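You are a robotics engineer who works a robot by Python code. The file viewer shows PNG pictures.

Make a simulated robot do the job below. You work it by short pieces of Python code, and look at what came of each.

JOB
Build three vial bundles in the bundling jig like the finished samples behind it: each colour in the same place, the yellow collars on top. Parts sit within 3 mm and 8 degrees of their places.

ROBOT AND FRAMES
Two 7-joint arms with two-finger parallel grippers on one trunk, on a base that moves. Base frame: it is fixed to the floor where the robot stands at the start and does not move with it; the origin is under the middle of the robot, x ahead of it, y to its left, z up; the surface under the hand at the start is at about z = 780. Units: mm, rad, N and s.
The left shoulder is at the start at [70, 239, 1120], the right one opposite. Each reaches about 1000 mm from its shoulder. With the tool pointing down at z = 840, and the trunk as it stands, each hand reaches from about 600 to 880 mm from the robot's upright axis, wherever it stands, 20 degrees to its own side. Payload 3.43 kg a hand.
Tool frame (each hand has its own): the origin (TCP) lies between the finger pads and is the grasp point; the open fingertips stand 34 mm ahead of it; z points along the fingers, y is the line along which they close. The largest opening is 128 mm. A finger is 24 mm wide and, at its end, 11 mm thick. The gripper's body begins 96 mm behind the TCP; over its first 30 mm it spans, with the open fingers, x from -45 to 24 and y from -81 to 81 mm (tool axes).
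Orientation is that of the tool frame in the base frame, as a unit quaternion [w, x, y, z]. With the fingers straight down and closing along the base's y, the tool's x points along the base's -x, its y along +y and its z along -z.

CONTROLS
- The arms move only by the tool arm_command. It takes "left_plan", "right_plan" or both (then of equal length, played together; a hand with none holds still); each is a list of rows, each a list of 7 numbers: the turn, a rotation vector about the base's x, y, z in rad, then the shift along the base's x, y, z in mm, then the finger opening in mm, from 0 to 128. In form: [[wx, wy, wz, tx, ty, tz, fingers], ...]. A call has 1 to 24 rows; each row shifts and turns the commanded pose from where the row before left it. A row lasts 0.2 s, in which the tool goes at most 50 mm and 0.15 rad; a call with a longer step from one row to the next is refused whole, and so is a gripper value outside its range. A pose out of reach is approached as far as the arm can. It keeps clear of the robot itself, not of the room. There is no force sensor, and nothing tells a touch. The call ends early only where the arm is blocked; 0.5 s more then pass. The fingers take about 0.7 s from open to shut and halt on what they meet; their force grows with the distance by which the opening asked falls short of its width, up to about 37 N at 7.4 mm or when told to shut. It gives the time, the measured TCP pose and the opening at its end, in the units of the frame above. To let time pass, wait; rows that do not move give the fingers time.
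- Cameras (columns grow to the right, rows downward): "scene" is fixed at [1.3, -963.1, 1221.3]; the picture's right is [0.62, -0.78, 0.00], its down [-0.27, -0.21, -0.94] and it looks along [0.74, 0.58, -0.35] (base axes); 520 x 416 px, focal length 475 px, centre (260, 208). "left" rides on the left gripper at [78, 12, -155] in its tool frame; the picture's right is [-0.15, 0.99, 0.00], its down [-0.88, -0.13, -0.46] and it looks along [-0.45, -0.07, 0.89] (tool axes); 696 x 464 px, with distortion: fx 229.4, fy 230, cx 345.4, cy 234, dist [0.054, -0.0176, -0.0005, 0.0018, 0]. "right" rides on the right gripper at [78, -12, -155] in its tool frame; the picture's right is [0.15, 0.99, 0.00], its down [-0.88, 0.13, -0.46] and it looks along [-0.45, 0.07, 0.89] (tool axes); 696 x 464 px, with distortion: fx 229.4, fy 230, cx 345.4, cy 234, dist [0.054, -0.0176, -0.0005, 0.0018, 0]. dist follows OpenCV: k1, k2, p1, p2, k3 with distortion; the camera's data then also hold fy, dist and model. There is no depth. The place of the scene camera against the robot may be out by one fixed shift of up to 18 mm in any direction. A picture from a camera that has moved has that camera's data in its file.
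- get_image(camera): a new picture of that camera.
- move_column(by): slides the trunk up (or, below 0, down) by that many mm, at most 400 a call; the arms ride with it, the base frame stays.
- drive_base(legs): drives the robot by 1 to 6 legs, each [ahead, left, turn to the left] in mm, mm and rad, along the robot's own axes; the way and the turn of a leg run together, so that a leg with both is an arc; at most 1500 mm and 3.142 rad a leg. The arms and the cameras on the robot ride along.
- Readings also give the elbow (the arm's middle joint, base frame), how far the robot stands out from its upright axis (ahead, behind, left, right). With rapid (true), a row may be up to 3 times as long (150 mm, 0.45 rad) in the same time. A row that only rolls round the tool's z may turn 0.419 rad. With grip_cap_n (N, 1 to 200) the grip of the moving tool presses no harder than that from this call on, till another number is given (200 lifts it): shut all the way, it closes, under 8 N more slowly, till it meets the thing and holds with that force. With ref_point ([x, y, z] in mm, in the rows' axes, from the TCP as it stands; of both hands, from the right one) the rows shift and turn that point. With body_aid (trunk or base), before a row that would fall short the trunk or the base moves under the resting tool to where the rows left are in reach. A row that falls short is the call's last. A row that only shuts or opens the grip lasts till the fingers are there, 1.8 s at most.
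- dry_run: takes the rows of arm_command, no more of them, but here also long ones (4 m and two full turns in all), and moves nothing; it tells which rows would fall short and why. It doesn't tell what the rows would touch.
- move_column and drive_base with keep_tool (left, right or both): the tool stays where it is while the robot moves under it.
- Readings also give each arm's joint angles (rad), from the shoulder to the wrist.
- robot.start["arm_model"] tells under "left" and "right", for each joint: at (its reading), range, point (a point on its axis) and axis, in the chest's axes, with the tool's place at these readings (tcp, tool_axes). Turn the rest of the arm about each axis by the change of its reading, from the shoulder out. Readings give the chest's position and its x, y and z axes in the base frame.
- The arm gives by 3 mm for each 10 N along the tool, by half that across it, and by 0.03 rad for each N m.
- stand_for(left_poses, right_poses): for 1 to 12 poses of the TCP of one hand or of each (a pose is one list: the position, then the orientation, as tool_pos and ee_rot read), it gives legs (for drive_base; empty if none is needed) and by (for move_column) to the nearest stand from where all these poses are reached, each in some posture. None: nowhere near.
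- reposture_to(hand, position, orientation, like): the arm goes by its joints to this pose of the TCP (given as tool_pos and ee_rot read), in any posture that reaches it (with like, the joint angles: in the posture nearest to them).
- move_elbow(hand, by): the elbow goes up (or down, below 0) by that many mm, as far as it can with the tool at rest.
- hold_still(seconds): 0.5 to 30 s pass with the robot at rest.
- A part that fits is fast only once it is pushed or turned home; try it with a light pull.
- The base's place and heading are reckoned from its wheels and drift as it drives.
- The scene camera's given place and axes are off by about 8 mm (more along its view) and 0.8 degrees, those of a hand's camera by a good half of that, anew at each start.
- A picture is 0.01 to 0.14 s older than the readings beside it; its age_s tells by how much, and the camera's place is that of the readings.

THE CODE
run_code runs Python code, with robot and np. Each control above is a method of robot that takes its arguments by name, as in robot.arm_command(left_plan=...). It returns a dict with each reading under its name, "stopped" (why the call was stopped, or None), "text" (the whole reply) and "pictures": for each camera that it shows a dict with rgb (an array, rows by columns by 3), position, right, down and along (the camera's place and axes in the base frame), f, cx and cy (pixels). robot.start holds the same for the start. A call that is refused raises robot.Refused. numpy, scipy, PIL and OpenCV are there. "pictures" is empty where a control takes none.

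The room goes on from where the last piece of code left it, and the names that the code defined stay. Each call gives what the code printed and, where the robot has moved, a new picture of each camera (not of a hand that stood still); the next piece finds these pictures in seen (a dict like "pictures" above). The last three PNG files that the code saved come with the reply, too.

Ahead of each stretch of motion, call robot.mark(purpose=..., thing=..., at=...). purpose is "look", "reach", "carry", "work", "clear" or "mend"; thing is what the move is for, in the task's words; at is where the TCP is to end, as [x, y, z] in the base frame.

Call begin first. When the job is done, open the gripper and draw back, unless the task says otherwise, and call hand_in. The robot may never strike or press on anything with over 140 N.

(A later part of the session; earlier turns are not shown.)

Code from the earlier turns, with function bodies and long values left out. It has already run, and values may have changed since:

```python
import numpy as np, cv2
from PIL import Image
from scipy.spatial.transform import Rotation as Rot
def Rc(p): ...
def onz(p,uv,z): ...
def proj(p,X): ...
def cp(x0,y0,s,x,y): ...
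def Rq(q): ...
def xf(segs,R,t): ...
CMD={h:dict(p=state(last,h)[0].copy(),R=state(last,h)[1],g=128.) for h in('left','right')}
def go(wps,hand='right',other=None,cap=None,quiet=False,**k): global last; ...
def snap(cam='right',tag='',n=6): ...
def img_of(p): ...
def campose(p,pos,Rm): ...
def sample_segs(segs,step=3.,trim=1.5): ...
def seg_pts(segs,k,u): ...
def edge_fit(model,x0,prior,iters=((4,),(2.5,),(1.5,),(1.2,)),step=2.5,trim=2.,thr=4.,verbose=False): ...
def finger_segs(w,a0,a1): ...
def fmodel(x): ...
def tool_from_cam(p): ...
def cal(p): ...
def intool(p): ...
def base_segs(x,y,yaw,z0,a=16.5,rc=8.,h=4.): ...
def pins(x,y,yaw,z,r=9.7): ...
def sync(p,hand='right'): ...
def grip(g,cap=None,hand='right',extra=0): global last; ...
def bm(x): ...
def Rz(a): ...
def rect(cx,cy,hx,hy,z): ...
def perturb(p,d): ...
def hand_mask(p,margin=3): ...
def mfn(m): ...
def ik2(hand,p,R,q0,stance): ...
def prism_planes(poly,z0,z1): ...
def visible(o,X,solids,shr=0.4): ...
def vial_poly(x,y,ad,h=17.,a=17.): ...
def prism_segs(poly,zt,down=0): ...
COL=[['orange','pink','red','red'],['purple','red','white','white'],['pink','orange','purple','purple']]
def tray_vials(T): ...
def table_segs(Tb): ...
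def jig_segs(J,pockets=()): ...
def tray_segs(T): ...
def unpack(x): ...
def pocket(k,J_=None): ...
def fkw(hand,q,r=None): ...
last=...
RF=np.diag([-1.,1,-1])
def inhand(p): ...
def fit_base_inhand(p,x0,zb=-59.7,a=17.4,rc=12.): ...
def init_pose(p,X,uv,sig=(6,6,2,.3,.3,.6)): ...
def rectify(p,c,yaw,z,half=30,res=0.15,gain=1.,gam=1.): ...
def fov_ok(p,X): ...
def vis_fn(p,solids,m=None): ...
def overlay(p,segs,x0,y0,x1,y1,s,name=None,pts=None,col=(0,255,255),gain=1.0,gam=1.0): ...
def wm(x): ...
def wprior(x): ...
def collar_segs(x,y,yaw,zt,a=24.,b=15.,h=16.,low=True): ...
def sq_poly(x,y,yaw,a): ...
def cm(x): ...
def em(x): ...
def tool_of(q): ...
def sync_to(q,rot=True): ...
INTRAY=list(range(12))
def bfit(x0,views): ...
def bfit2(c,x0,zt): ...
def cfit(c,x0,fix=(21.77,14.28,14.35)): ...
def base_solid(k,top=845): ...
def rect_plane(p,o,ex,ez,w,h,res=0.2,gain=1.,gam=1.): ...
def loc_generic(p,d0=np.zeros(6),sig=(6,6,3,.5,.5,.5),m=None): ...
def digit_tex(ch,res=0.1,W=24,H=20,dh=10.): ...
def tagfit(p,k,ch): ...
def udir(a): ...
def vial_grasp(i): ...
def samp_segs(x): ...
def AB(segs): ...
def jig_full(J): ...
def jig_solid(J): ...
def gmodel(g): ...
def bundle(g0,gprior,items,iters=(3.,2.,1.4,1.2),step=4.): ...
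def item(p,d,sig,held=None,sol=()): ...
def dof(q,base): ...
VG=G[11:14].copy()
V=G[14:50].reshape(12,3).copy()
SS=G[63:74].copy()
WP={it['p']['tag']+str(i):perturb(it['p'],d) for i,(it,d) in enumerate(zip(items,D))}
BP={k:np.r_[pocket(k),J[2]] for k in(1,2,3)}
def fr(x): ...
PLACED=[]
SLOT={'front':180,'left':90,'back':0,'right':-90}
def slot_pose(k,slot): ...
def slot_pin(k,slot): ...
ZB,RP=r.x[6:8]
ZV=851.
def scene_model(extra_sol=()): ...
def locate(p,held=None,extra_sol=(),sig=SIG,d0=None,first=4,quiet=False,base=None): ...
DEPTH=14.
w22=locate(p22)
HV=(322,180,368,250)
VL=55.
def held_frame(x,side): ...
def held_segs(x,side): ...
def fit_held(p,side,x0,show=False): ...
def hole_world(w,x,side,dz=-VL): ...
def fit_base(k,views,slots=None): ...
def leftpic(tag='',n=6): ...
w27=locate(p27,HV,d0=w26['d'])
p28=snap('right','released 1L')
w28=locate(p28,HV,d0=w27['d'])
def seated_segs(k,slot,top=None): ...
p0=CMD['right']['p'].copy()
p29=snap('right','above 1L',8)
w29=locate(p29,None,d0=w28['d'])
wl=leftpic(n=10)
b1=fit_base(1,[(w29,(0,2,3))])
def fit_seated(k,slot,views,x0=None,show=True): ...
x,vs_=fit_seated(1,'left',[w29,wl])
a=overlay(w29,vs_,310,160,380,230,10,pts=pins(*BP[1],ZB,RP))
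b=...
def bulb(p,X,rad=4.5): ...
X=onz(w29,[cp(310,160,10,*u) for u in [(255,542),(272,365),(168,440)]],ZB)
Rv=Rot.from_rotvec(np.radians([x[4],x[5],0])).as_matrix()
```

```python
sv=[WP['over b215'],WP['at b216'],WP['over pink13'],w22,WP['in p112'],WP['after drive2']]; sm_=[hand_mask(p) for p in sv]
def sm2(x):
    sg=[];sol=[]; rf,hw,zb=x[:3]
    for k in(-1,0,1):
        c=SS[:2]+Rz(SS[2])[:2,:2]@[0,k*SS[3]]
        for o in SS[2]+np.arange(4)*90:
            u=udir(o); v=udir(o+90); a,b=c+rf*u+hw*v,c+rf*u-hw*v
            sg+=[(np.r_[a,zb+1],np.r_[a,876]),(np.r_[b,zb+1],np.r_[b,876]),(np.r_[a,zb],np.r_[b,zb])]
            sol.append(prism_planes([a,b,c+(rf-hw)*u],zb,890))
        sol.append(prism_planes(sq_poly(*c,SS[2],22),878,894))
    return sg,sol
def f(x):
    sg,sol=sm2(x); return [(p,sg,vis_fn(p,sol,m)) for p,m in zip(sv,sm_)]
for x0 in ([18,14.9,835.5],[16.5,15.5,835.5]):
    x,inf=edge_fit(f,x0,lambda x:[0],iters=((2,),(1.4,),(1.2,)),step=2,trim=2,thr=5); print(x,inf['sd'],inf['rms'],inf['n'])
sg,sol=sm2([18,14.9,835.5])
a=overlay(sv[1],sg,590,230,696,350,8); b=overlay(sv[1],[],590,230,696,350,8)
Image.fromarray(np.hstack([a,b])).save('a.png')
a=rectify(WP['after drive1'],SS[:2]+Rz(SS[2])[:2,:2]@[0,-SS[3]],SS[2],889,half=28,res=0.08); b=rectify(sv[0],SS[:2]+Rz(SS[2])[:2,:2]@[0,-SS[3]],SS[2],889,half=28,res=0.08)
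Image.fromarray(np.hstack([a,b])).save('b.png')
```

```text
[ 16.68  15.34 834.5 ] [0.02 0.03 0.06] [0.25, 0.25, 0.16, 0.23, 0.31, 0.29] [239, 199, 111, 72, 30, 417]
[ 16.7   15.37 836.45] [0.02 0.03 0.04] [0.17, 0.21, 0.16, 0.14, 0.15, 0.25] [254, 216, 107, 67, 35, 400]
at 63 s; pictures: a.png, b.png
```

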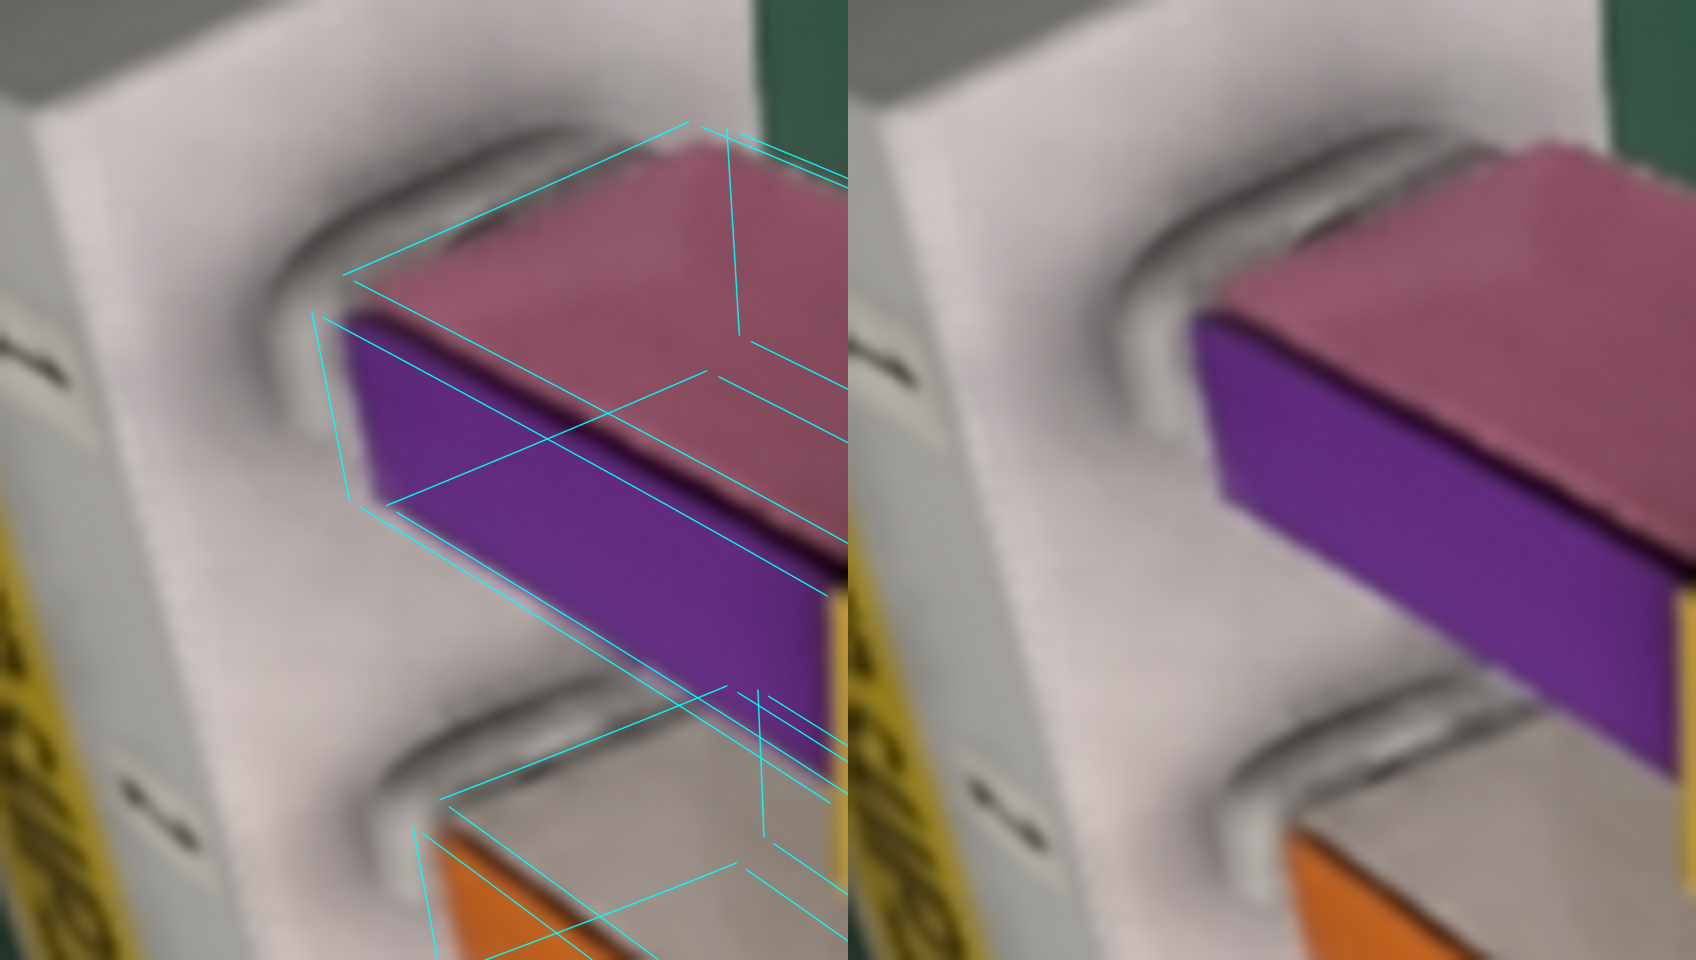

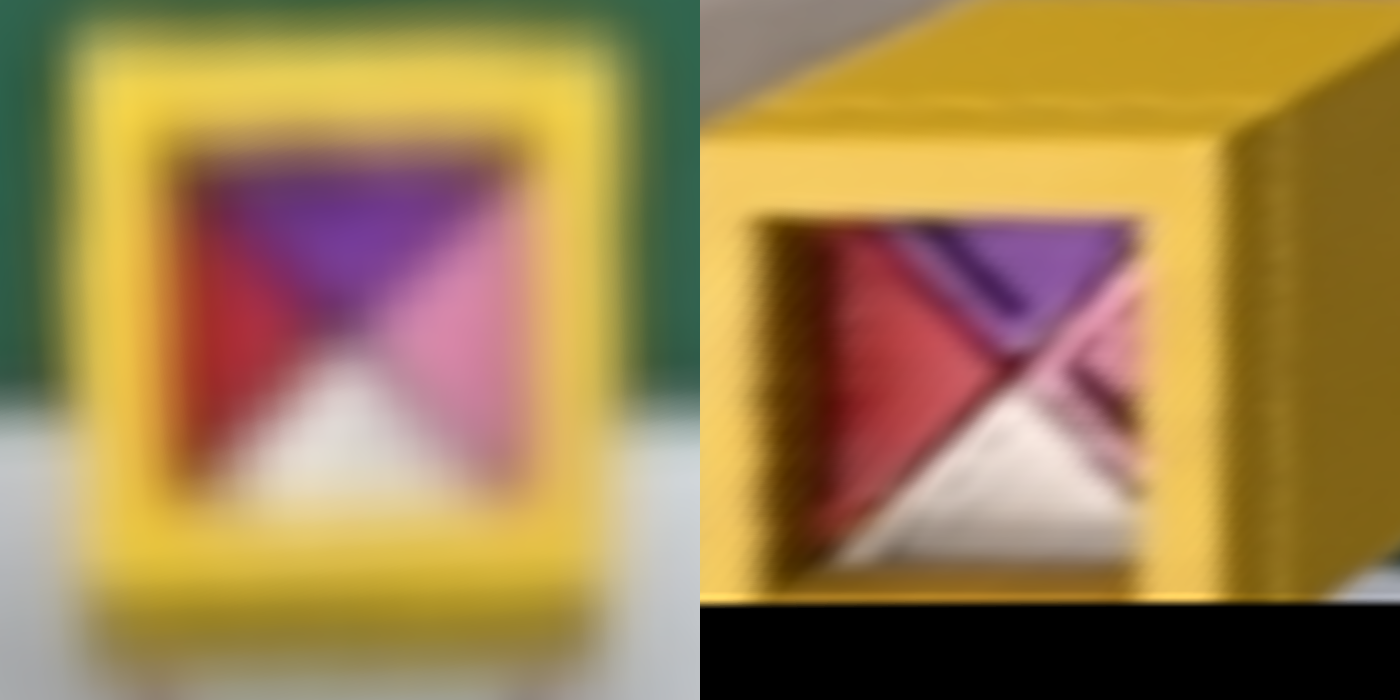

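```python
VL=54.5; ZV=849.3; RFACE=17.3
def slot_pose(k,slot):
    b=BP[k]; o=b[2]+SLOT[slot]; return np.r_[b[:2]+16.9*udir(o),o+180]
BT=np.array([3.2,-2.8,-1.9]); HELD={}
def pick(i,side,zt=905):
    """side=+1: flat face on the hand's left (yaw about -39); side=-1: yaw about 141"""
    global BT
    name=COL[i//4][i%4]+' vial'; g_=vial_grasp(i); yp=V[i,2]+(90 if side>0 else 270); zg=VG[0]+34-DEPTH
    robot.mark(purpose='reach',thing=name,at=[*g_,zg]); p0=CMD['right']['p'].copy(); a=np.r_[g_,zg]-BT
    wp=[((p0[0],p0[1],zt+5),CMD['right']['yaw'],0,32)] if p0[2]<zt-3 else []
    go(wp+[((a[0],a[1],zt+5),yp,0,36),((a[0],a[1],a[2]+24),yp,0,36)],blend=14 if wp else 20,quiet=True)
    if last['stopped']: return False
    p=snap('right','over vial %d'%i); w=locate(p,d0=np.r_[1,-1.5,-1,0,0,0]); HELD['hover']=w
    # the vial itself
    m=hand_mask(p,1); sol=scene_model()[1]
    f=lambda x:[(w,prism_segs(vial_poly(*x,VG[1],VG[2]),VG[0]),vis_fn(w,[],m))]
    x,inf=edge_fit(f,V[i],lambda x:(x-V[i])/[1,1,1],iters=((2,),(1.3,)),step=1.5,trim=2.5,thr=3); print('vial shift',x-V[i],inf['rms'],inf['n'])
    if w['med']>0.45 or np.abs(w['bias']-BT).max()>7: print('CHECK hover'); return False
    g_=x[:2]+8*udir(x[2]); BT=w['bias'].copy(); a=np.r_[g_,zg]-BT
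    go([((a[0],a[1],a[2]+15),yp,0,33),(a,yp,0,30)],v=16,blend=4,quiet=True)
    p=snap('right','at vial %d'%i); w=locate(p,d0=w['d']); e=RF@w['Rw'].T@(np.r_[g_,VG[0]]-w['tw']); print('vial centre in hand',e); HELD['at']=w
    if abs(e[0])>3 or abs(e[1])>2.5 or abs(e[2]+20)>2.5 or last['stopped']: print('CHECK grasp'); return False
    return close_on(i,side,e)
def close_on(i,side,e):
    grip(0,cap=20); INTRAY.remove(i); HELD.update(i=i,side=side,name=COL[i//4][i%4]+' vial',x=np.array([e[0]+.3,7.8*side,e[2],0,0,0]))
    return 14.3<last['right_gripper_width']<16.8
BJ={}
def face_target(k,slot,out=0.):
    b=BP[k]; return b[:2]+(RFACE+out)*udir(b[2]+SLOT[slot])
def face_world(w,x,side,dz=-VL):
    Rv,tv=held_frame(x,side); return w['tw']+w['Rw']@RF@(tv+Rv@[0,0,dz])
def place_yaw(k,slot,side,ref):
    y=BP[k][2]+SLOT[slot]-90*side; return y+360*np.round((ref-y)/360)
def carry(k,slot,ref,via=None):
    side=HELD['side']; x=HELD['x']; ypl=place_yaw(k,slot,side,ref); bj=BJ.get(k,np.array([0.8,0.6,-1.]))
    tg=face_target(k,slot,2.5)-Rz(ypl)[:2,:2]@x[:2]; a=np.r_[tg,944]-bj; p0=CMD['right']['p'].copy()
    robot.mark(purpose='carry',thing=HELD['name'],at=[*tg,886]); HELD.update(k=k,slot=slot,ypl=ypl)
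    go([((p0[0],p0[1],952),CMD['right']['yaw'],0,0)]+([((*via,952),None,0,0)] if via else [])+[((a[0],a[1],952),ypl,0,0),(a,ypl,0,0)],blend=22)
    p=snap('right','high %d %s'%(k,slot),8); w=locate(p,HV); HELD['w']=w; BJ[k]=w['bias'].copy()
    HELD['x']=fit_held(p,side,x,True); return w
def show(w,k,name='a.png',wl=None,extra=()):
    vs_=list(extra)
    if HELD.get('i') is not None: vs_+=xf(held_segs(HELD['x'],HELD['side'])[0],w['Rw']@RF,w['tw'])
    for kk,sl,_ in PLACED:
        if kk==k: vs_+=prism_segs(vial_poly(*slot_pose(kk,sl),VG[1],VG[2]),ZV)
    wl=wl or leftpic(); c_=proj(wl,np.r_[BP[k][:2],845]).astype(int); x0,y0=max(c_[0]-45,0),c_[1]-45
    a=overlay(w,vs_,305,160,385,250,7,pts=pins(*BP[k],ZB,RP)); b=overlay(wl,vs_,x0,y0,x0+90,y0+90,7,pts=pins(*BP[k],ZB,RP))[::-1,::-1]
    Image.fromarray(np.hstack([a,b])).save(name)
ok=pick(4,1)
if ok:
    w=carry(1,'front',70); show(w,1)
```

```text
locate d [ 0.85 -3.36 -0.02  0.07  0.05 -0.07] sd [0.24 0.32 0.24] med 0.21 n 424 | tcp [ 608.12 -527.81  882.84] bias [ 4.21 -1.91  1.55] rot [-0.    0.13  0.17]
vial shift [ 0.34 -0.2   0.57] [0.2] [43]
locate d [ 1.11 -3.    0.03  0.03 -0.13  0.06] sd [0.2  0.32 0.22] med 0.25 n 327 | tcp [ 606.37 -528.77  853.74] bias [ 3.07 -1.73 -0.09] rot [0.11 0.11 0.22]
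vial centre in hand [  1.05   0.59 -18.35]
right t=68.8 tcp [ 606.4 -527.1  854.2] err [ 3.1  -0.06  0.36] rot err deg [-0.22  0.08 -0.05] w 15.8 q [ 1.29  1.34 -1.6   2.29  1.32 -1.39  1.74] stopped None
right t=73.5 tcp [ 670.  -145.8  944.9] err [ 0.67  1.35 -0.1 ] rot err deg [ 0.25  0.04 -0.19] w 15.8 q [ 1.48  0.36 -1.52  1.99  1.5  -1.62  0.48] stopped None
locate d [-0.67 -0.57  0.62  0.02  0.02  0.07] sd [0.31 0.3  0.15] med 0.14 n 605 | tcp [ 669.91 -146.85  945.56] bias [0.58 0.3  0.56] rot [ 0.2   0.09 -0.08]
held [  0.37   8.   -18.75   0.32  -0.32  -0.01] sd [0.25 0.08 0.54 0.33 0.3  0.18] [0.1] [92]
at 74 s; pictures: scene, right, a.png
```

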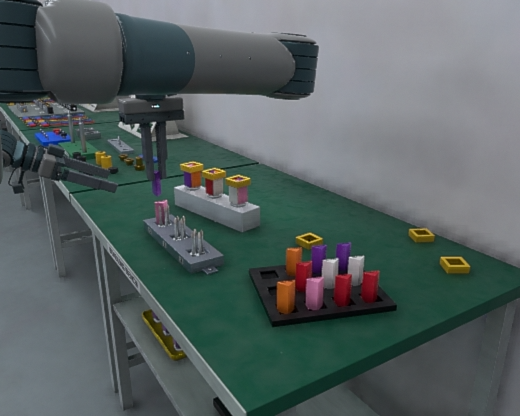

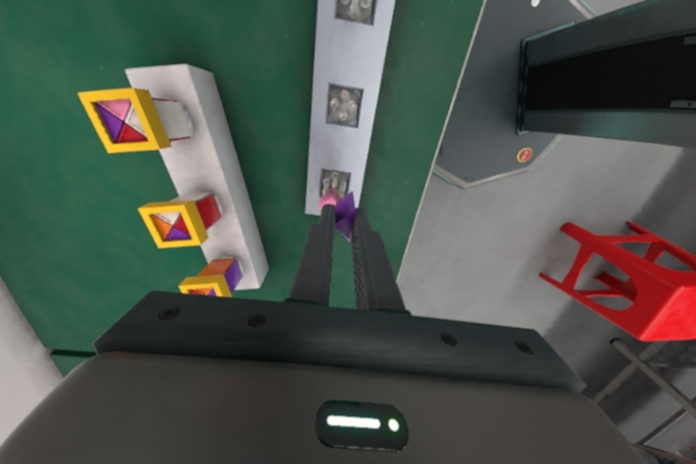

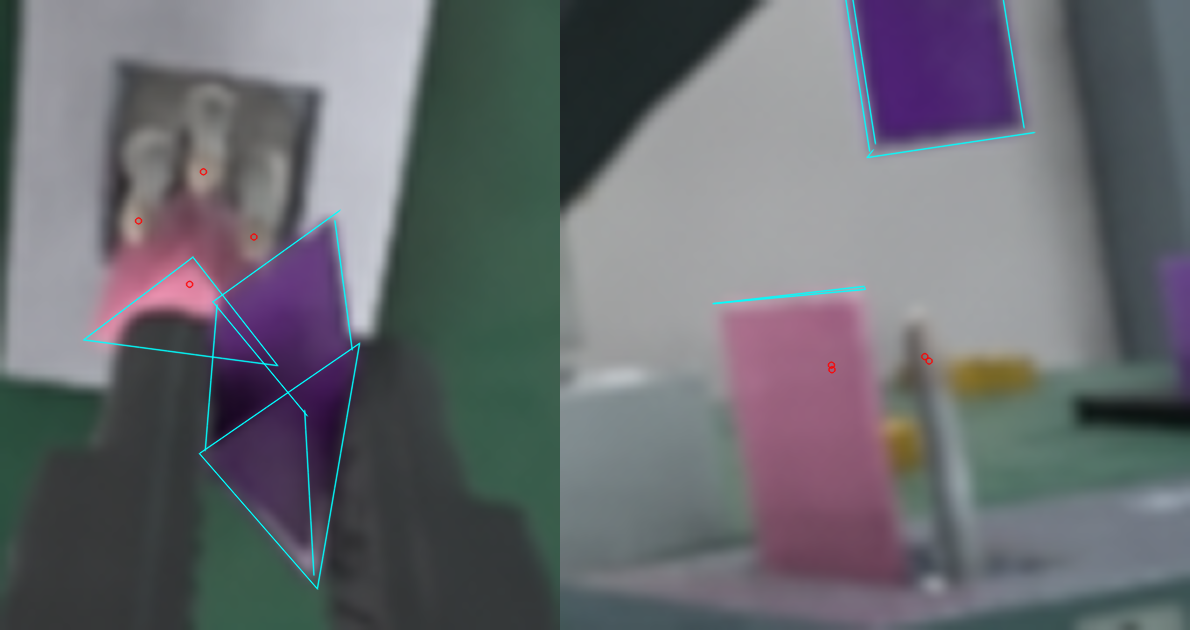

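```python
VL=54.; ZV=848.5
def aim(w,out,zbot):
    """commanded TCP that puts the held vial's lower edge 'out' mm outward of its place, at height zbot"""
    k,slot=HELD['k'],HELD['slot']; f=face_world(w,HELD['x'],HELD['side'])
    return w['cmd']['p']+np.r_[face_target(k,slot,out),zbot]-f
def err_of(w):
    k,slot=HELD['k'],HELD['slot']; f=face_world(w,HELD['x'],HELD['side']); ft=face_world(w,HELD['x'],HELD['side'],0); o=BP[k][2]+SLOT[slot]
    e=Rz(-o)[:2,:2]@(f[:2]-face_target(k,slot)); et=Rz(-o)[:2,:2]@(ft[:2]-face_target(k,slot))
    Rv=w['Rw']@RF@held_frame(HELD['x'],HELD['side'])[0]; dy=(np.degrees(np.arctan2(Rv[1,0],Rv[0,0]))-o)%360-180
    print('  bottom out/along',e,'z %.1f'%f[2],'| top out/along',et,'| yaw err %.1f'%dy,'| fingertips z %.1f'%(w['tw'][2]-34)); return e,f[2],dy
def lower():
    w=HELD['w']; k=HELD['k']; e,z,dy=err_of(w)
    HELD['ypl']-=np.clip(dy,-3,3)*0.8; a=aim(w,2.5,852.5)
    go([(a+[0,0,9],HELD['ypl'],0,0),(a,HELD['ypl'],0,0)],v=10,blend=3,quiet=True)
    p=snap('right','low %d %s'%(k,HELD['slot'])); w=locate(p,HV,d0=w['d']); HELD['w']=w; return err_of(w)
BP[1]=fit_base(1,[(w,(0,2,3))])
lower(); show(HELD['w'],1)
```

```text
base 1 [ 682.16 -149.96  -20.22] change [ 0.29 -0.53 -0.04] res px [ 0.1  0.3 -0.6 -0.   0.2 -0.3] contrast [0.17, 0.14, 0.17]
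  bottom out/along [3.45 0.48] z 872.3 | top out/along [3.31 0.94] | yaw err 0.3 | fingertips z 911.6
locate d [-1.73 -0.62  0.87  0.06  0.02  0.06] sd [0.28 0.28 0.14] med 0.14 n 554 | tcp [ 670.92 -147.5   926.02] bias [ 0.53 -0.48  0.85] rot [0.2  0.06 0.16]
  bottom out/along [2.24 0.74] z 852.8 | top out/along [2.13 1.2 ] | yaw err 0.3 | fingertips z 892.0
at 75 s; pictures: scene, right, a.png
```

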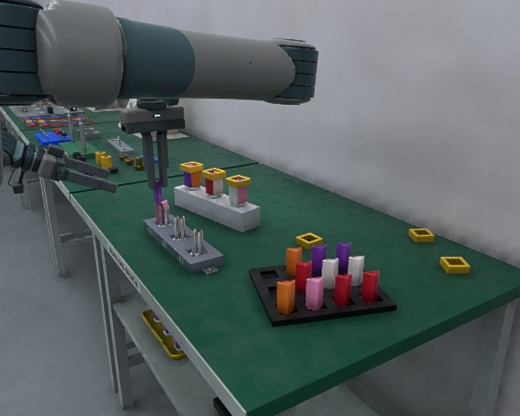

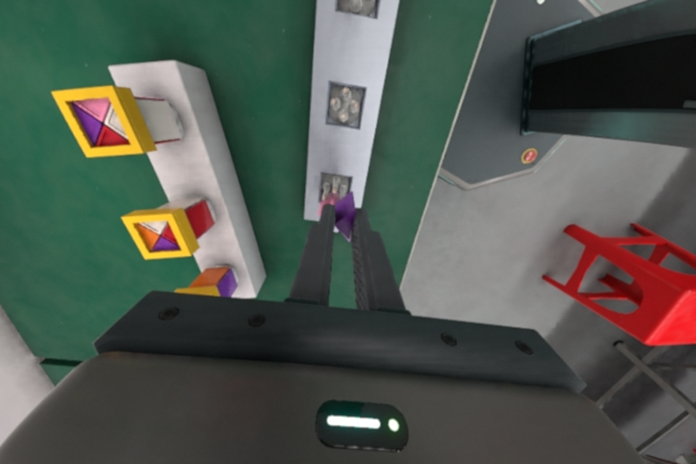

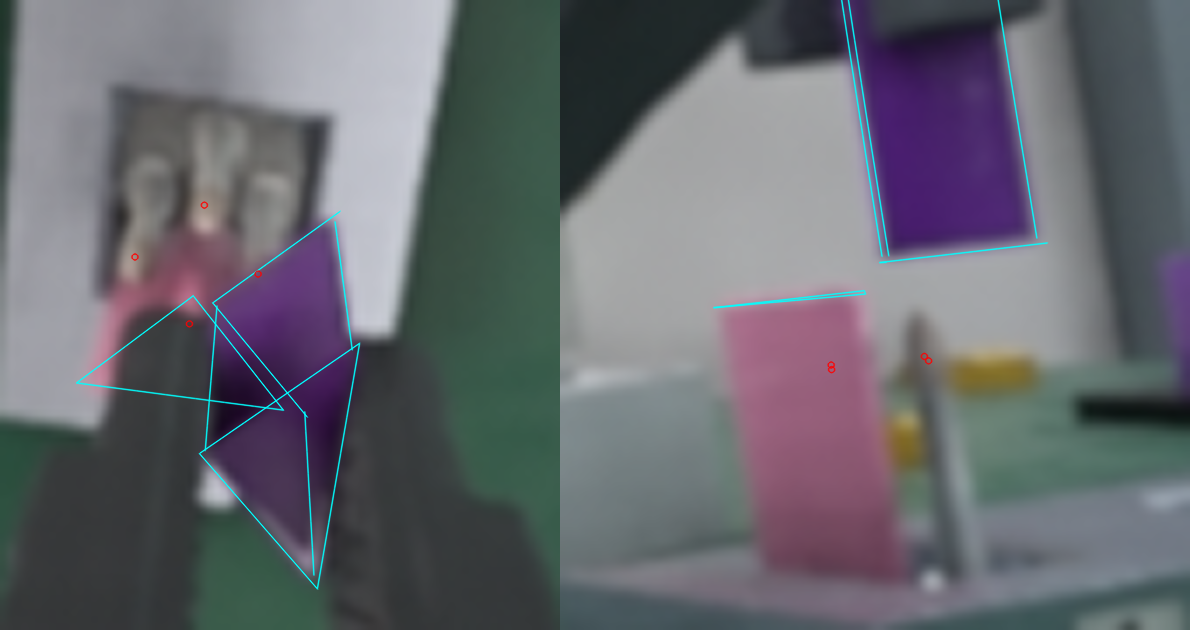

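```python
def enter():
    w=HELD['w']; y=HELD['ypl']
    go([(aim(w,2.0,847.),y,0,0),(aim(w,0.3,843.5),y,0,0),(aim(w,0,835.),y,0,0)],v=4.5,blend=1.5,quiet=True)
    p=snap('right','enter'); w2=locate(p,HV,d0=w['d']); x2=fit_held(p,HELD['side'],HELD['x'],True); HELD['w']=w2
    e,z,dy=err_of(w2); dx=x2-HELD['x']
    ok=z<837.3 and abs(dx[0])<1.0 and abs(dx[4])<1.5 and abs(dx[2])<1.0 and not last['stopped']
    if not ok: print('CHECK enter',dx)
    return ok
def down(tips=851.5):
    w=HELD['w']; y=HELD['ypl']; f=face_world(w,HELD['x'],HELD['side']); zb=f[2]-(w['tw'][2]-34-tips)
    a=aim(w,0,zb); c=CMD['right']['p']; a[:2]=c[:2]+0.7*(a[:2]-c[:2])
    go([((a[0],a[1],c[2]-8),y,0,0),(a,y,0,0)],v=9,blend=3,quiet=True)
    p=snap('right','down'); w2=locate(p,HV,d0=w['d']); x2=fit_held(p,HELD['side'],HELD['x'],True); HELD['w']=w2
    e,z,dy=err_of(w2); dx=x2-HELD['x']
    ok=z<zb+2.5 and abs(dx[0])<1.2 and abs(dx[4])<2 and not last['stopped']
    if not ok: print('CHECK down',dx)
    return ok
def release():
    robot.mark(purpose='clear',thing=HELD['name'],at=list(CMD['right']['p']+[0,0,24]))
    grip(26); PLACED.append((HELD['k'],HELD['slot'],HELD['i'])); HELD['i']=None
    p=snap('right','released'); w=locate(p,HV,d0=HELD['w']['d'],quiet=True); HELD['w']=w; return w
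if enter():
    show(HELD['w'],1,'a.png')
    if down():
        show(HELD['w'],1,'b.png'); w=release(); show(w,1,'c.png')
    else: show(HELD['w'],1,'b.png')
else: show(HELD['w'],1,'a.png')
```

```text
locate d [-2.11  0.    0.34  0.05  0.07  0.01] sd [0.25 0.26 0.13] med 0.15 n 519 | tcp [ 674.37 -148.53  907.16] bias [ 1.63 -1.43 -0.22] rot [0.18 0.09 0.16]
held [  0.59   8.09 -19.25   0.45  -0.47   0.28] sd [0.25 0.07 0.54 0.33 0.31 0.22] [0.15] [89]
  bottom out/along [-1.33  0.55] z 833.9 | top out/along [-1.46  0.99] | yaw err 0.3 | fingertips z 873.2
code18:29: RuntimeWarning: invalid value encountered in cast
  i=np.clip(np.round(uv).astype(int),0,[m.shape[1]-1,m.shape[0]-1]); return m[i[:,1],i[:,0]]
locate d [-2.18 -0.    0.2   0.05  0.09  0.15] sd [0.22 0.24 0.12] med 0.16 n 472 | tcp [ 674.1  -148.03  886.17] bias [ 2.09 -1.61  0.45] rot [0.16 0.11 0.12]
held [  0.27   8.02 -18.98   0.28   0.72   0.32] sd [0.27 0.08 0.54 0.35 0.41 0.3 ] [0.24] [76]
  bottom out/along [-0.89  0.21] z 812.9 | top out/along [-1.02  0.61] | yaw err 0.3 | fingertips z 852.2
right t=77.5 tcp [ 673.1 -146.2  886.3] err [1.1  0.22 0.58] rot err deg [0.12 0.22 0.04] w 25.3 q [ 1.41  0.36 -1.59  1.95  1.4  -1.56  0.45] stopped None
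at 78 s; pictures: scene, right, a.png, b.png, c.png
```

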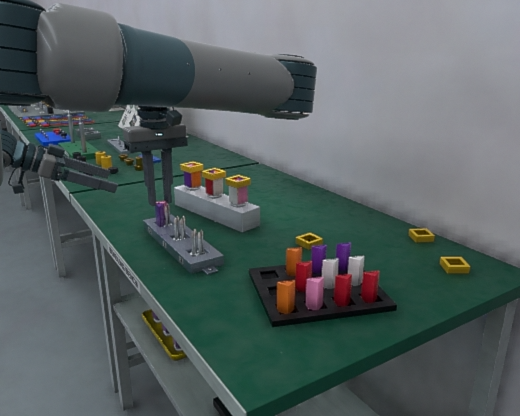

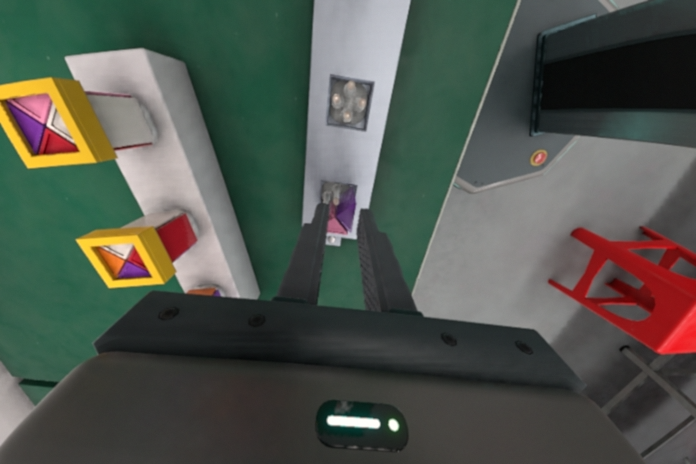

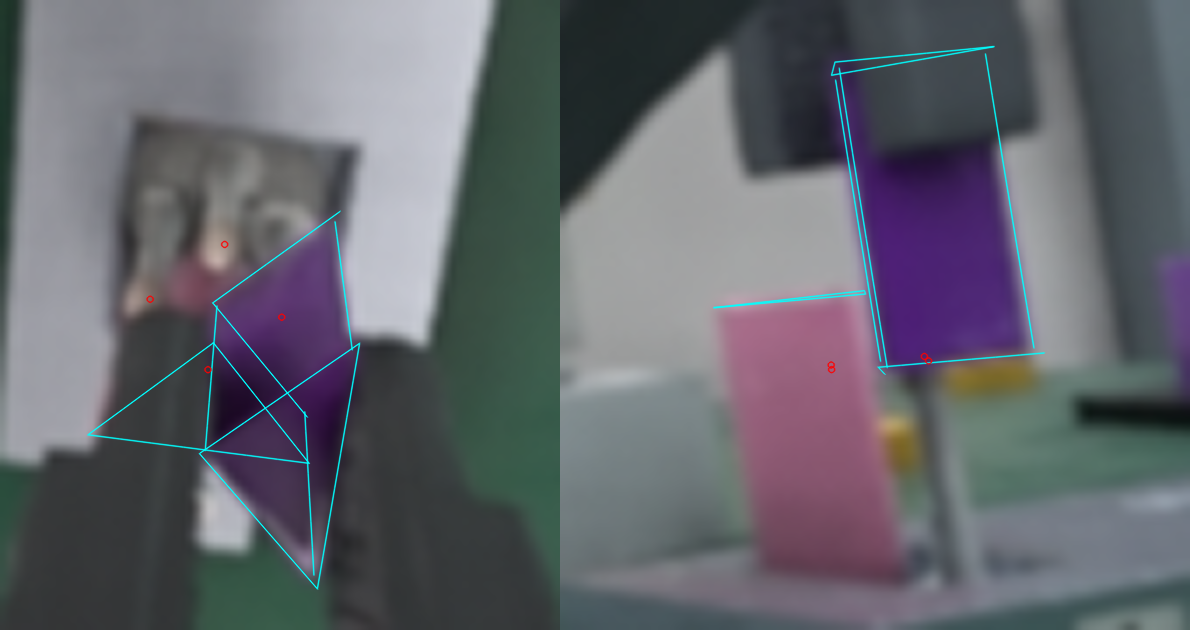

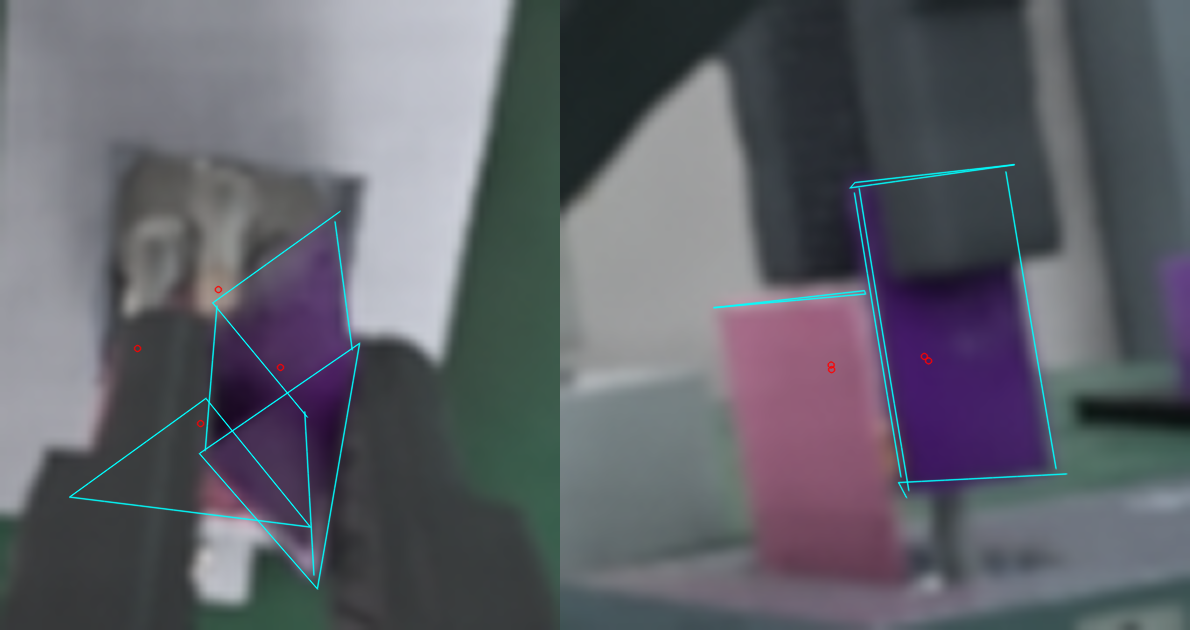

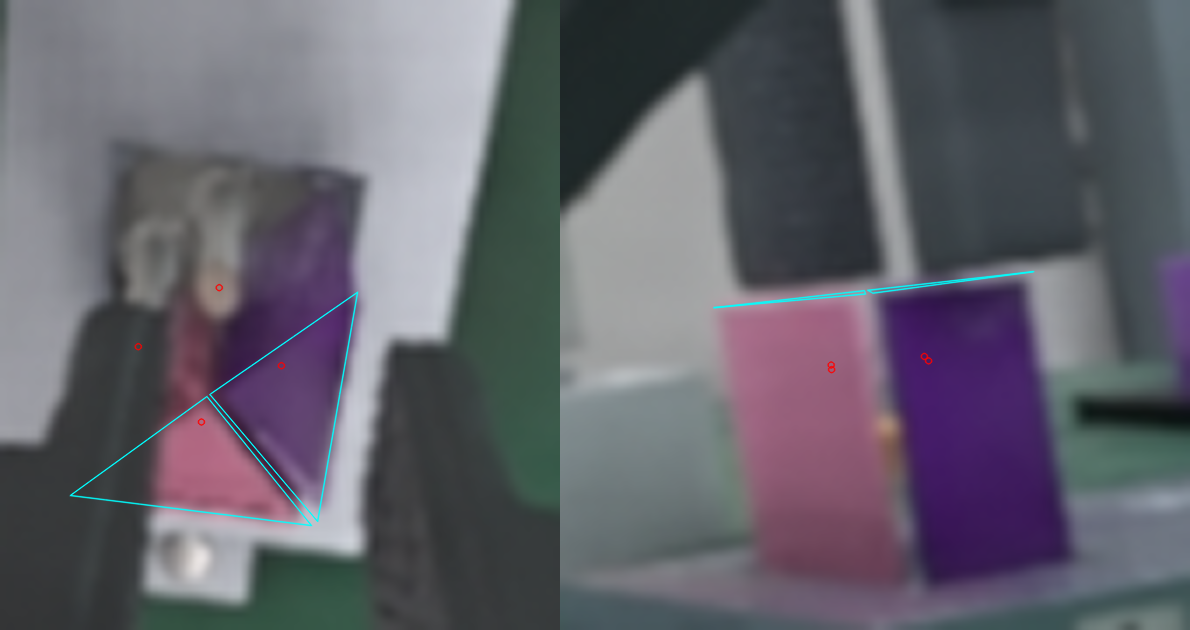

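```python
ZV=848.
def mfn(m):
    def f(uv,X):
        i=np.clip(np.round(np.nan_to_num(uv,nan=0,posinf=0,neginf=0).clip(-1e4,1e4)).astype(int),0,[m.shape[1]-1,m.shape[0]-1]); return m[i[:,1],i[:,0]]
    return f
BT=np.array([3.5,-2.2,-0.5])
ok=pick(6,-1)
if ok:
    w=carry(1,'back',70); show(w,1)
else: overlay(HELD.get('at',HELD['hover']),scene_model()[0],200,100,500,320,4,'a.png')
```

```text
locate d [-0.05 -4.43 -1.33 -0.1   0.14  0.  ] sd [0.3  0.13 0.21] med 0.20 n 420 | tcp [ 686.08 -594.82  877.97] bias [ 4.24 -4.95 -1.92] rot [-0.14  0.25 -0.13]
vial shift [0.03 0.19 0.58] [0.29] [45]
locate d [-0.35 -3.61 -0.49 -0.09  0.14  0.09] sd [0.25 0.11 0.16] med 0.19 n 384 | tcp [ 686.05 -590.87  856.26] bias [ 4.86 -3.89 -1.05] rot [-0.18  0.49 -0.15]
vial centre in hand [ -0.29   1.05 -20.88]
right t=83.5 tcp [ 682.8 -587.6  856.6] err [ 1.61 -0.62 -0.71] rot err deg [ 0.22 -0.08 -0.15] w 15.6 q [ 1.39  1.32 -1.66  1.99  1.42 -1.35 -1.69] stopped None
right t=87.3 tcp [ 691.9 -154.3  945. ] err [-0.93  0.11  1.56] rot err deg [-0.07  0.09  0.02] w 15.6 q [ 1.54  0.38 -1.57  1.93  1.54 -1.57  0.41] stopped None
locate d [-1.77  0.17 -0.11 -0.02  0.16  0.06] sd [0.3  0.29 0.13] med 0.14 n 600 | tcp [ 692.44 -156.52  944.5 ] bias [-0.4  -2.11  1.06] rot [-0.04  0.12  0.12]
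held [ -0.55  -7.8  -20.93  -0.1    0.81  -0.22] sd [0.26 0.07 0.54 0.28 0.32 0.2 ] [0.17] [102]
at 87 s; pictures: scene, right, a.png
```

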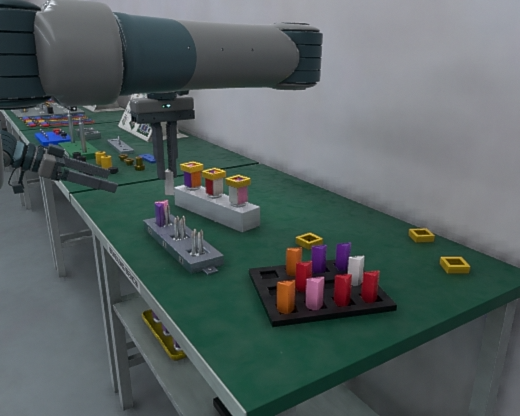

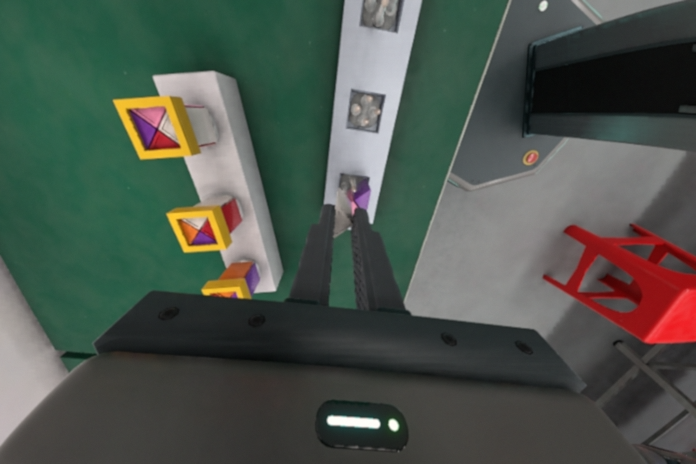

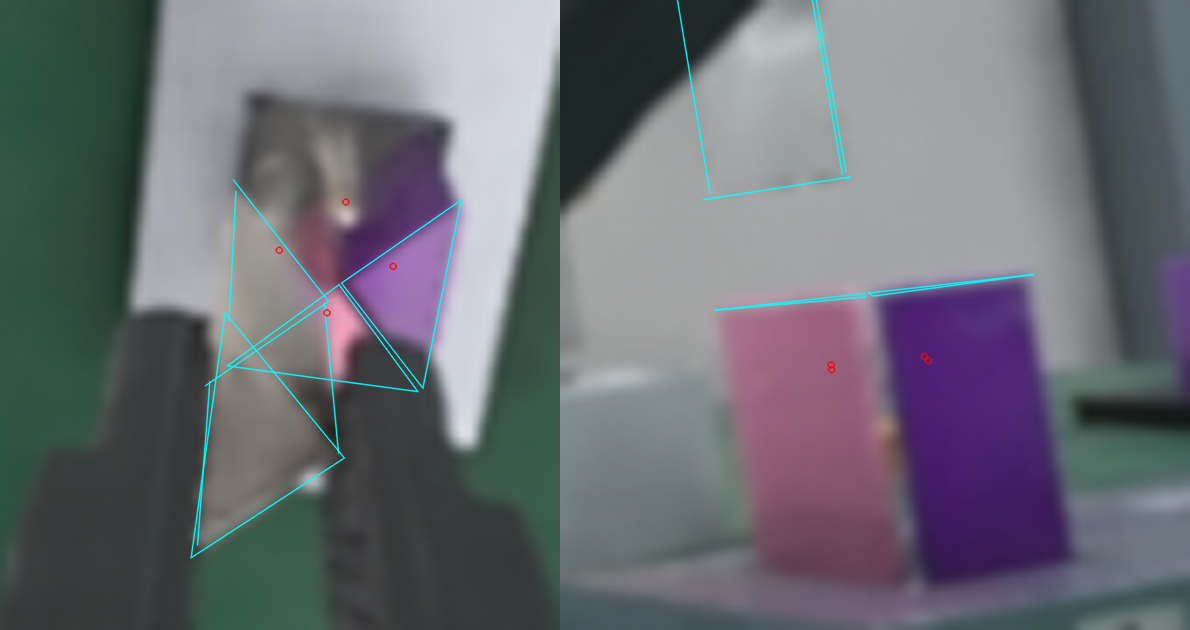

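```python
def finish(k):
    e,z,dy=lower()
    if abs(e[1])>1.8 or not(0.8<e[0]<4.2) or z<850.3:
        print('low pose off; correcting on the way in')
        if abs(e[1])>3 or not(-0.5<e[0]<5.5) or z<849.5: show(HELD['w'],k,'a.png'); return False
    if not enter(): show(HELD['w'],k,'a.png'); return False
    if not down(): show(HELD['w'],k,'a.png'); return False
    show(HELD['w'],k,'b.png'); w=release(); show(w,k,'c.png'); return True
BP[1]=fit_base(1,[(w,(3,))])
finish(1)
```

```text
base 1 [ 683.2  -151.41  -20.17] change [ 1.05 -1.46  0.05] res px [0. 0.] contrast [0.18]
  bottom out/along [ 0.98 -2.94] z 869.1 | top out/along [ 0.87 -2.09] | yaw err -0.0 | fingertips z 910.5
locate d [-1.18 -1.28 -0.65  0.02  0.06  0.05] sd [0.28 0.27 0.11] med 0.14 n 554 | tcp [ 695.37 -154.88  928.36] bias [ 0.1  -2.7   1.49] rot [-0.04  0.14  0.08]
  bottom out/along [ 3.15 -0.39] z 852.9 | top out/along [3.05 0.46] | yaw err -0.0 | fingertips z 894.4
locate d [-2.85 -0.81  0.16  0.02  0.01  0.11] sd [0.25 0.25 0.11] med 0.15 n 516 | tcp [ 692.44 -152.23  909.86] bias [-0.01 -1.5   0.91] rot [-0.05  0.12  0.09]
held [ -1.14  -8.06 -20.67   2.43   0.86   0.08] sd [0.26 0.07 0.55 0.32 0.3  0.19] [0.35] [106]
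  bottom out/along [-0.49  1.08] z 834.4 | top out/along [-0.6   1.93] | yaw err -0.0 | fingertips z 875.9
locate d [-1.02 -0.75 -0.35 -0.    0.07  0.06] sd [0.21 0.22 0.09] med 0.16 n 475 | tcp [ 691.63 -152.35  884.21] bias [-0.88 -0.8  -0.38] rot [-0.08  0.13  0.11]
held [ -0.86  -8.13 -20.67   1.69   1.29  -0.26] sd [0.28 0.08 0.55 0.36 0.32 0.22] [0.35] [104]
  bottom out/along [-1.2   0.65] z 808.8 | top out/along [-1.32  1.53] | yaw err -0.0 | fingertips z 850.2
right t=91.3 tcp [ 691.6 -149.6  884.8] err [-0.91  1.95  0.21] rot err deg [-0.07  0.09  0.08] w 25.7 q [ 1.45  0.37 -1.62  1.91  1.43 -1.52  0.4 ] stopped None
at 91 s; pictures: scene, right, b.png, c.png
```

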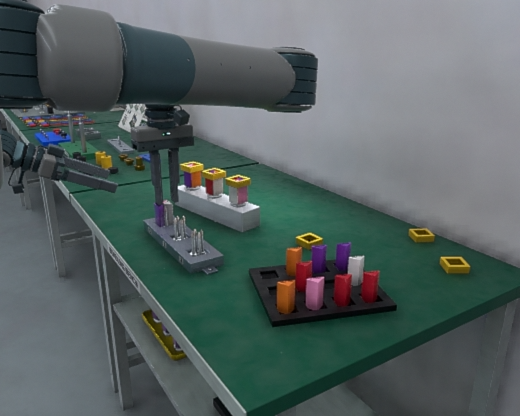

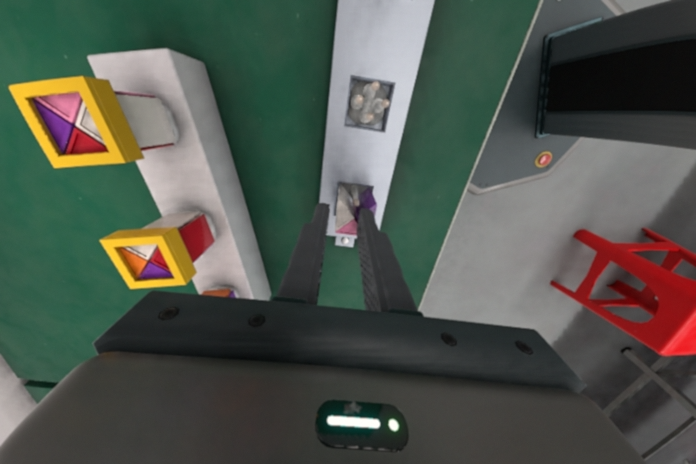

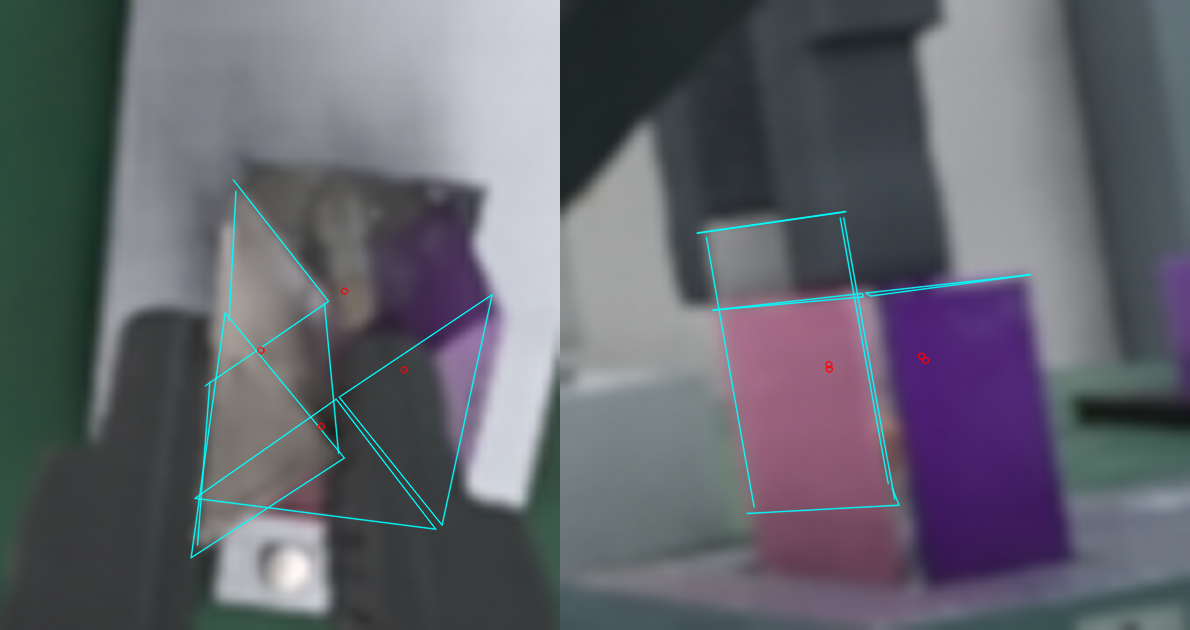

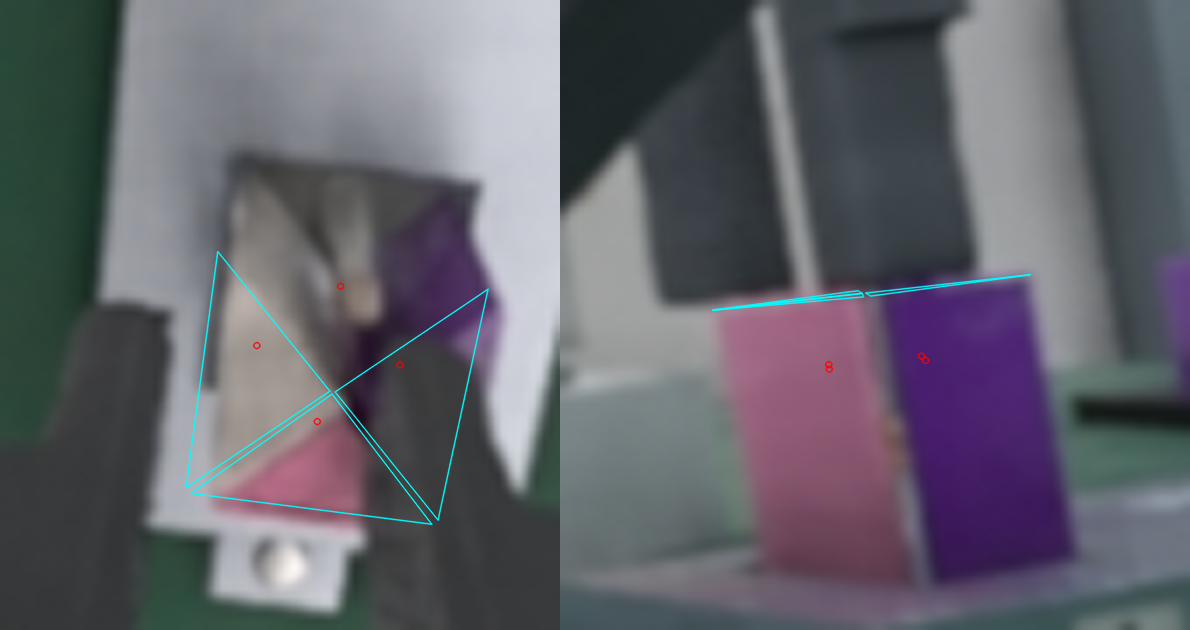

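```python
def fit_bundle(k,w,js=(),show_=True,sig=(2,2,1.5)):
    """base pose from the tops of placed vials plus bulbs js"""
    b0=BP[k].copy(); slots=[s for kk,s,_ in PLACED if kk==k]; m=hand_mask(w,1); sol=[]
    if HELD.get('i') is not None:
        sg,(N,d)=held_segs(HELD['x'],HELD['side']); Rw=w['Rw']@RF; N2=N@Rw.T; sol.append((N2,d+N2@w['tw']+1.2))
    def sg_(b): return sum([prism_segs(vial_poly(*(b[:2]+17.3*udir(b[2]+SLOT[s])),b[2]+SLOT[s]+180,15.9,16.3),ZV) for s in slots],[])
    obs=[]
    for j in js:
        u,cs=bulb(w,pins(*b0,ZB,RP)[j],3.8)
        if u is not None: obs.append((j,u))
    def prior(b): return np.r_[(b-b0)/np.array(sig),np.concatenate([(proj(w,pins(*b,ZB,RP)[j])-u)/.5 for j,u in obs]+[np.zeros(0)])]
    b,inf=edge_fit(lambda b:[(w,sg_(b),vis_fn(w,sol,m))],b0,prior,iters=((3,),(2,),(1.4,)),step=2,trim=2.5,thr=4)
    print('bundle',k,b,'change',b-b0,'sd',inf['sd'],inf['rms'],inf['n'],'bulb res px',(prior(b)[3:]*.5).round(1)); return b
BP[1]=np.array([681.2,-149.3,-20.2]); BP[1]=fit_bundle(1,HELD['w'],(3,))
ok=pick(5,-1)
if ok:
    w=carry(1,'right',-20); b=fit_bundle(1,w,(3,)); show(w,1)
else: overlay(HELD.get('at',HELD['hover']),scene_model()[0],200,100,500,320,4,'a.png')
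```

```text
bundle 1 [ 681.19 -149.45  -19.47] change [-0.01 -0.15  0.73] sd [0.11 0.13 0.43] [0.34] [52] bulb res px [0.1 0.3]
locate d [-0.49 -4.25  0.31 -0.07  0.03  0.15] sd [0.24 0.13 0.15] med 0.19 n 445 | tcp [ 644.69 -558.44  881.84] bias [ 2.71 -3.21  0.53] rot [ 0.05  0.26 -0.11]
vial shift [ 0.11 -0.34 -0.11] [0.16] [45]
locate d [-1.23 -4.76 -0.16 -0.1   0.03 -0.06] sd [0.2  0.11 0.13] med 0.19 n 379 | tcp [ 645.55 -560.87  855.11] bias [ 1.95 -3.58  0.26] rot [-0.01  0.51 -0.06]
vial centre in hand [ -0.49  -0.89 -19.72]
right t=97.7 tcp [ 643.  -556.   855.1] err [-0.6   1.29  0.25] rot err deg [-0.06  0.51  0.01] w 15.5 q [ 1.41  1.33 -1.72  2.14  1.38 -1.34 -1.55] stopped None
right t=103.9 tcp [ 679.4 -160.9  944.7] err [ 1.63 -2.19  1.76] rot err deg [ 0.09 -0.13  0.13] w 15.4 q [ 1.56  0.4  -1.61  1.98  1.54 -1.53  2.  ] stopped None
locate d [ 0.97 -1.2  -0.05  0.26 -0.19  0.1 ] sd [0.37 0.25 0.19] med 0.15 n 588 | tcp [ 679.1  -161.11  943.84] bias [ 1.33 -2.4   0.9 ] rot [ 0.24 -0.33  0.2 ]
held [ -1.02  -8.31 -19.87  -0.13  -0.44  -0.04] sd [0.29 0.09 0.56 0.34 0.39 0.19] [0.2] [97]
bundle 1 [ 690.99 -145.2   -17.62] change [9.8  4.25 1.85] sd [0.26 0.25 0.83] [0.3] [18] bulb res px [-1.3 -0.5]
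at 104 s; pictures: scene, right, a.png
```

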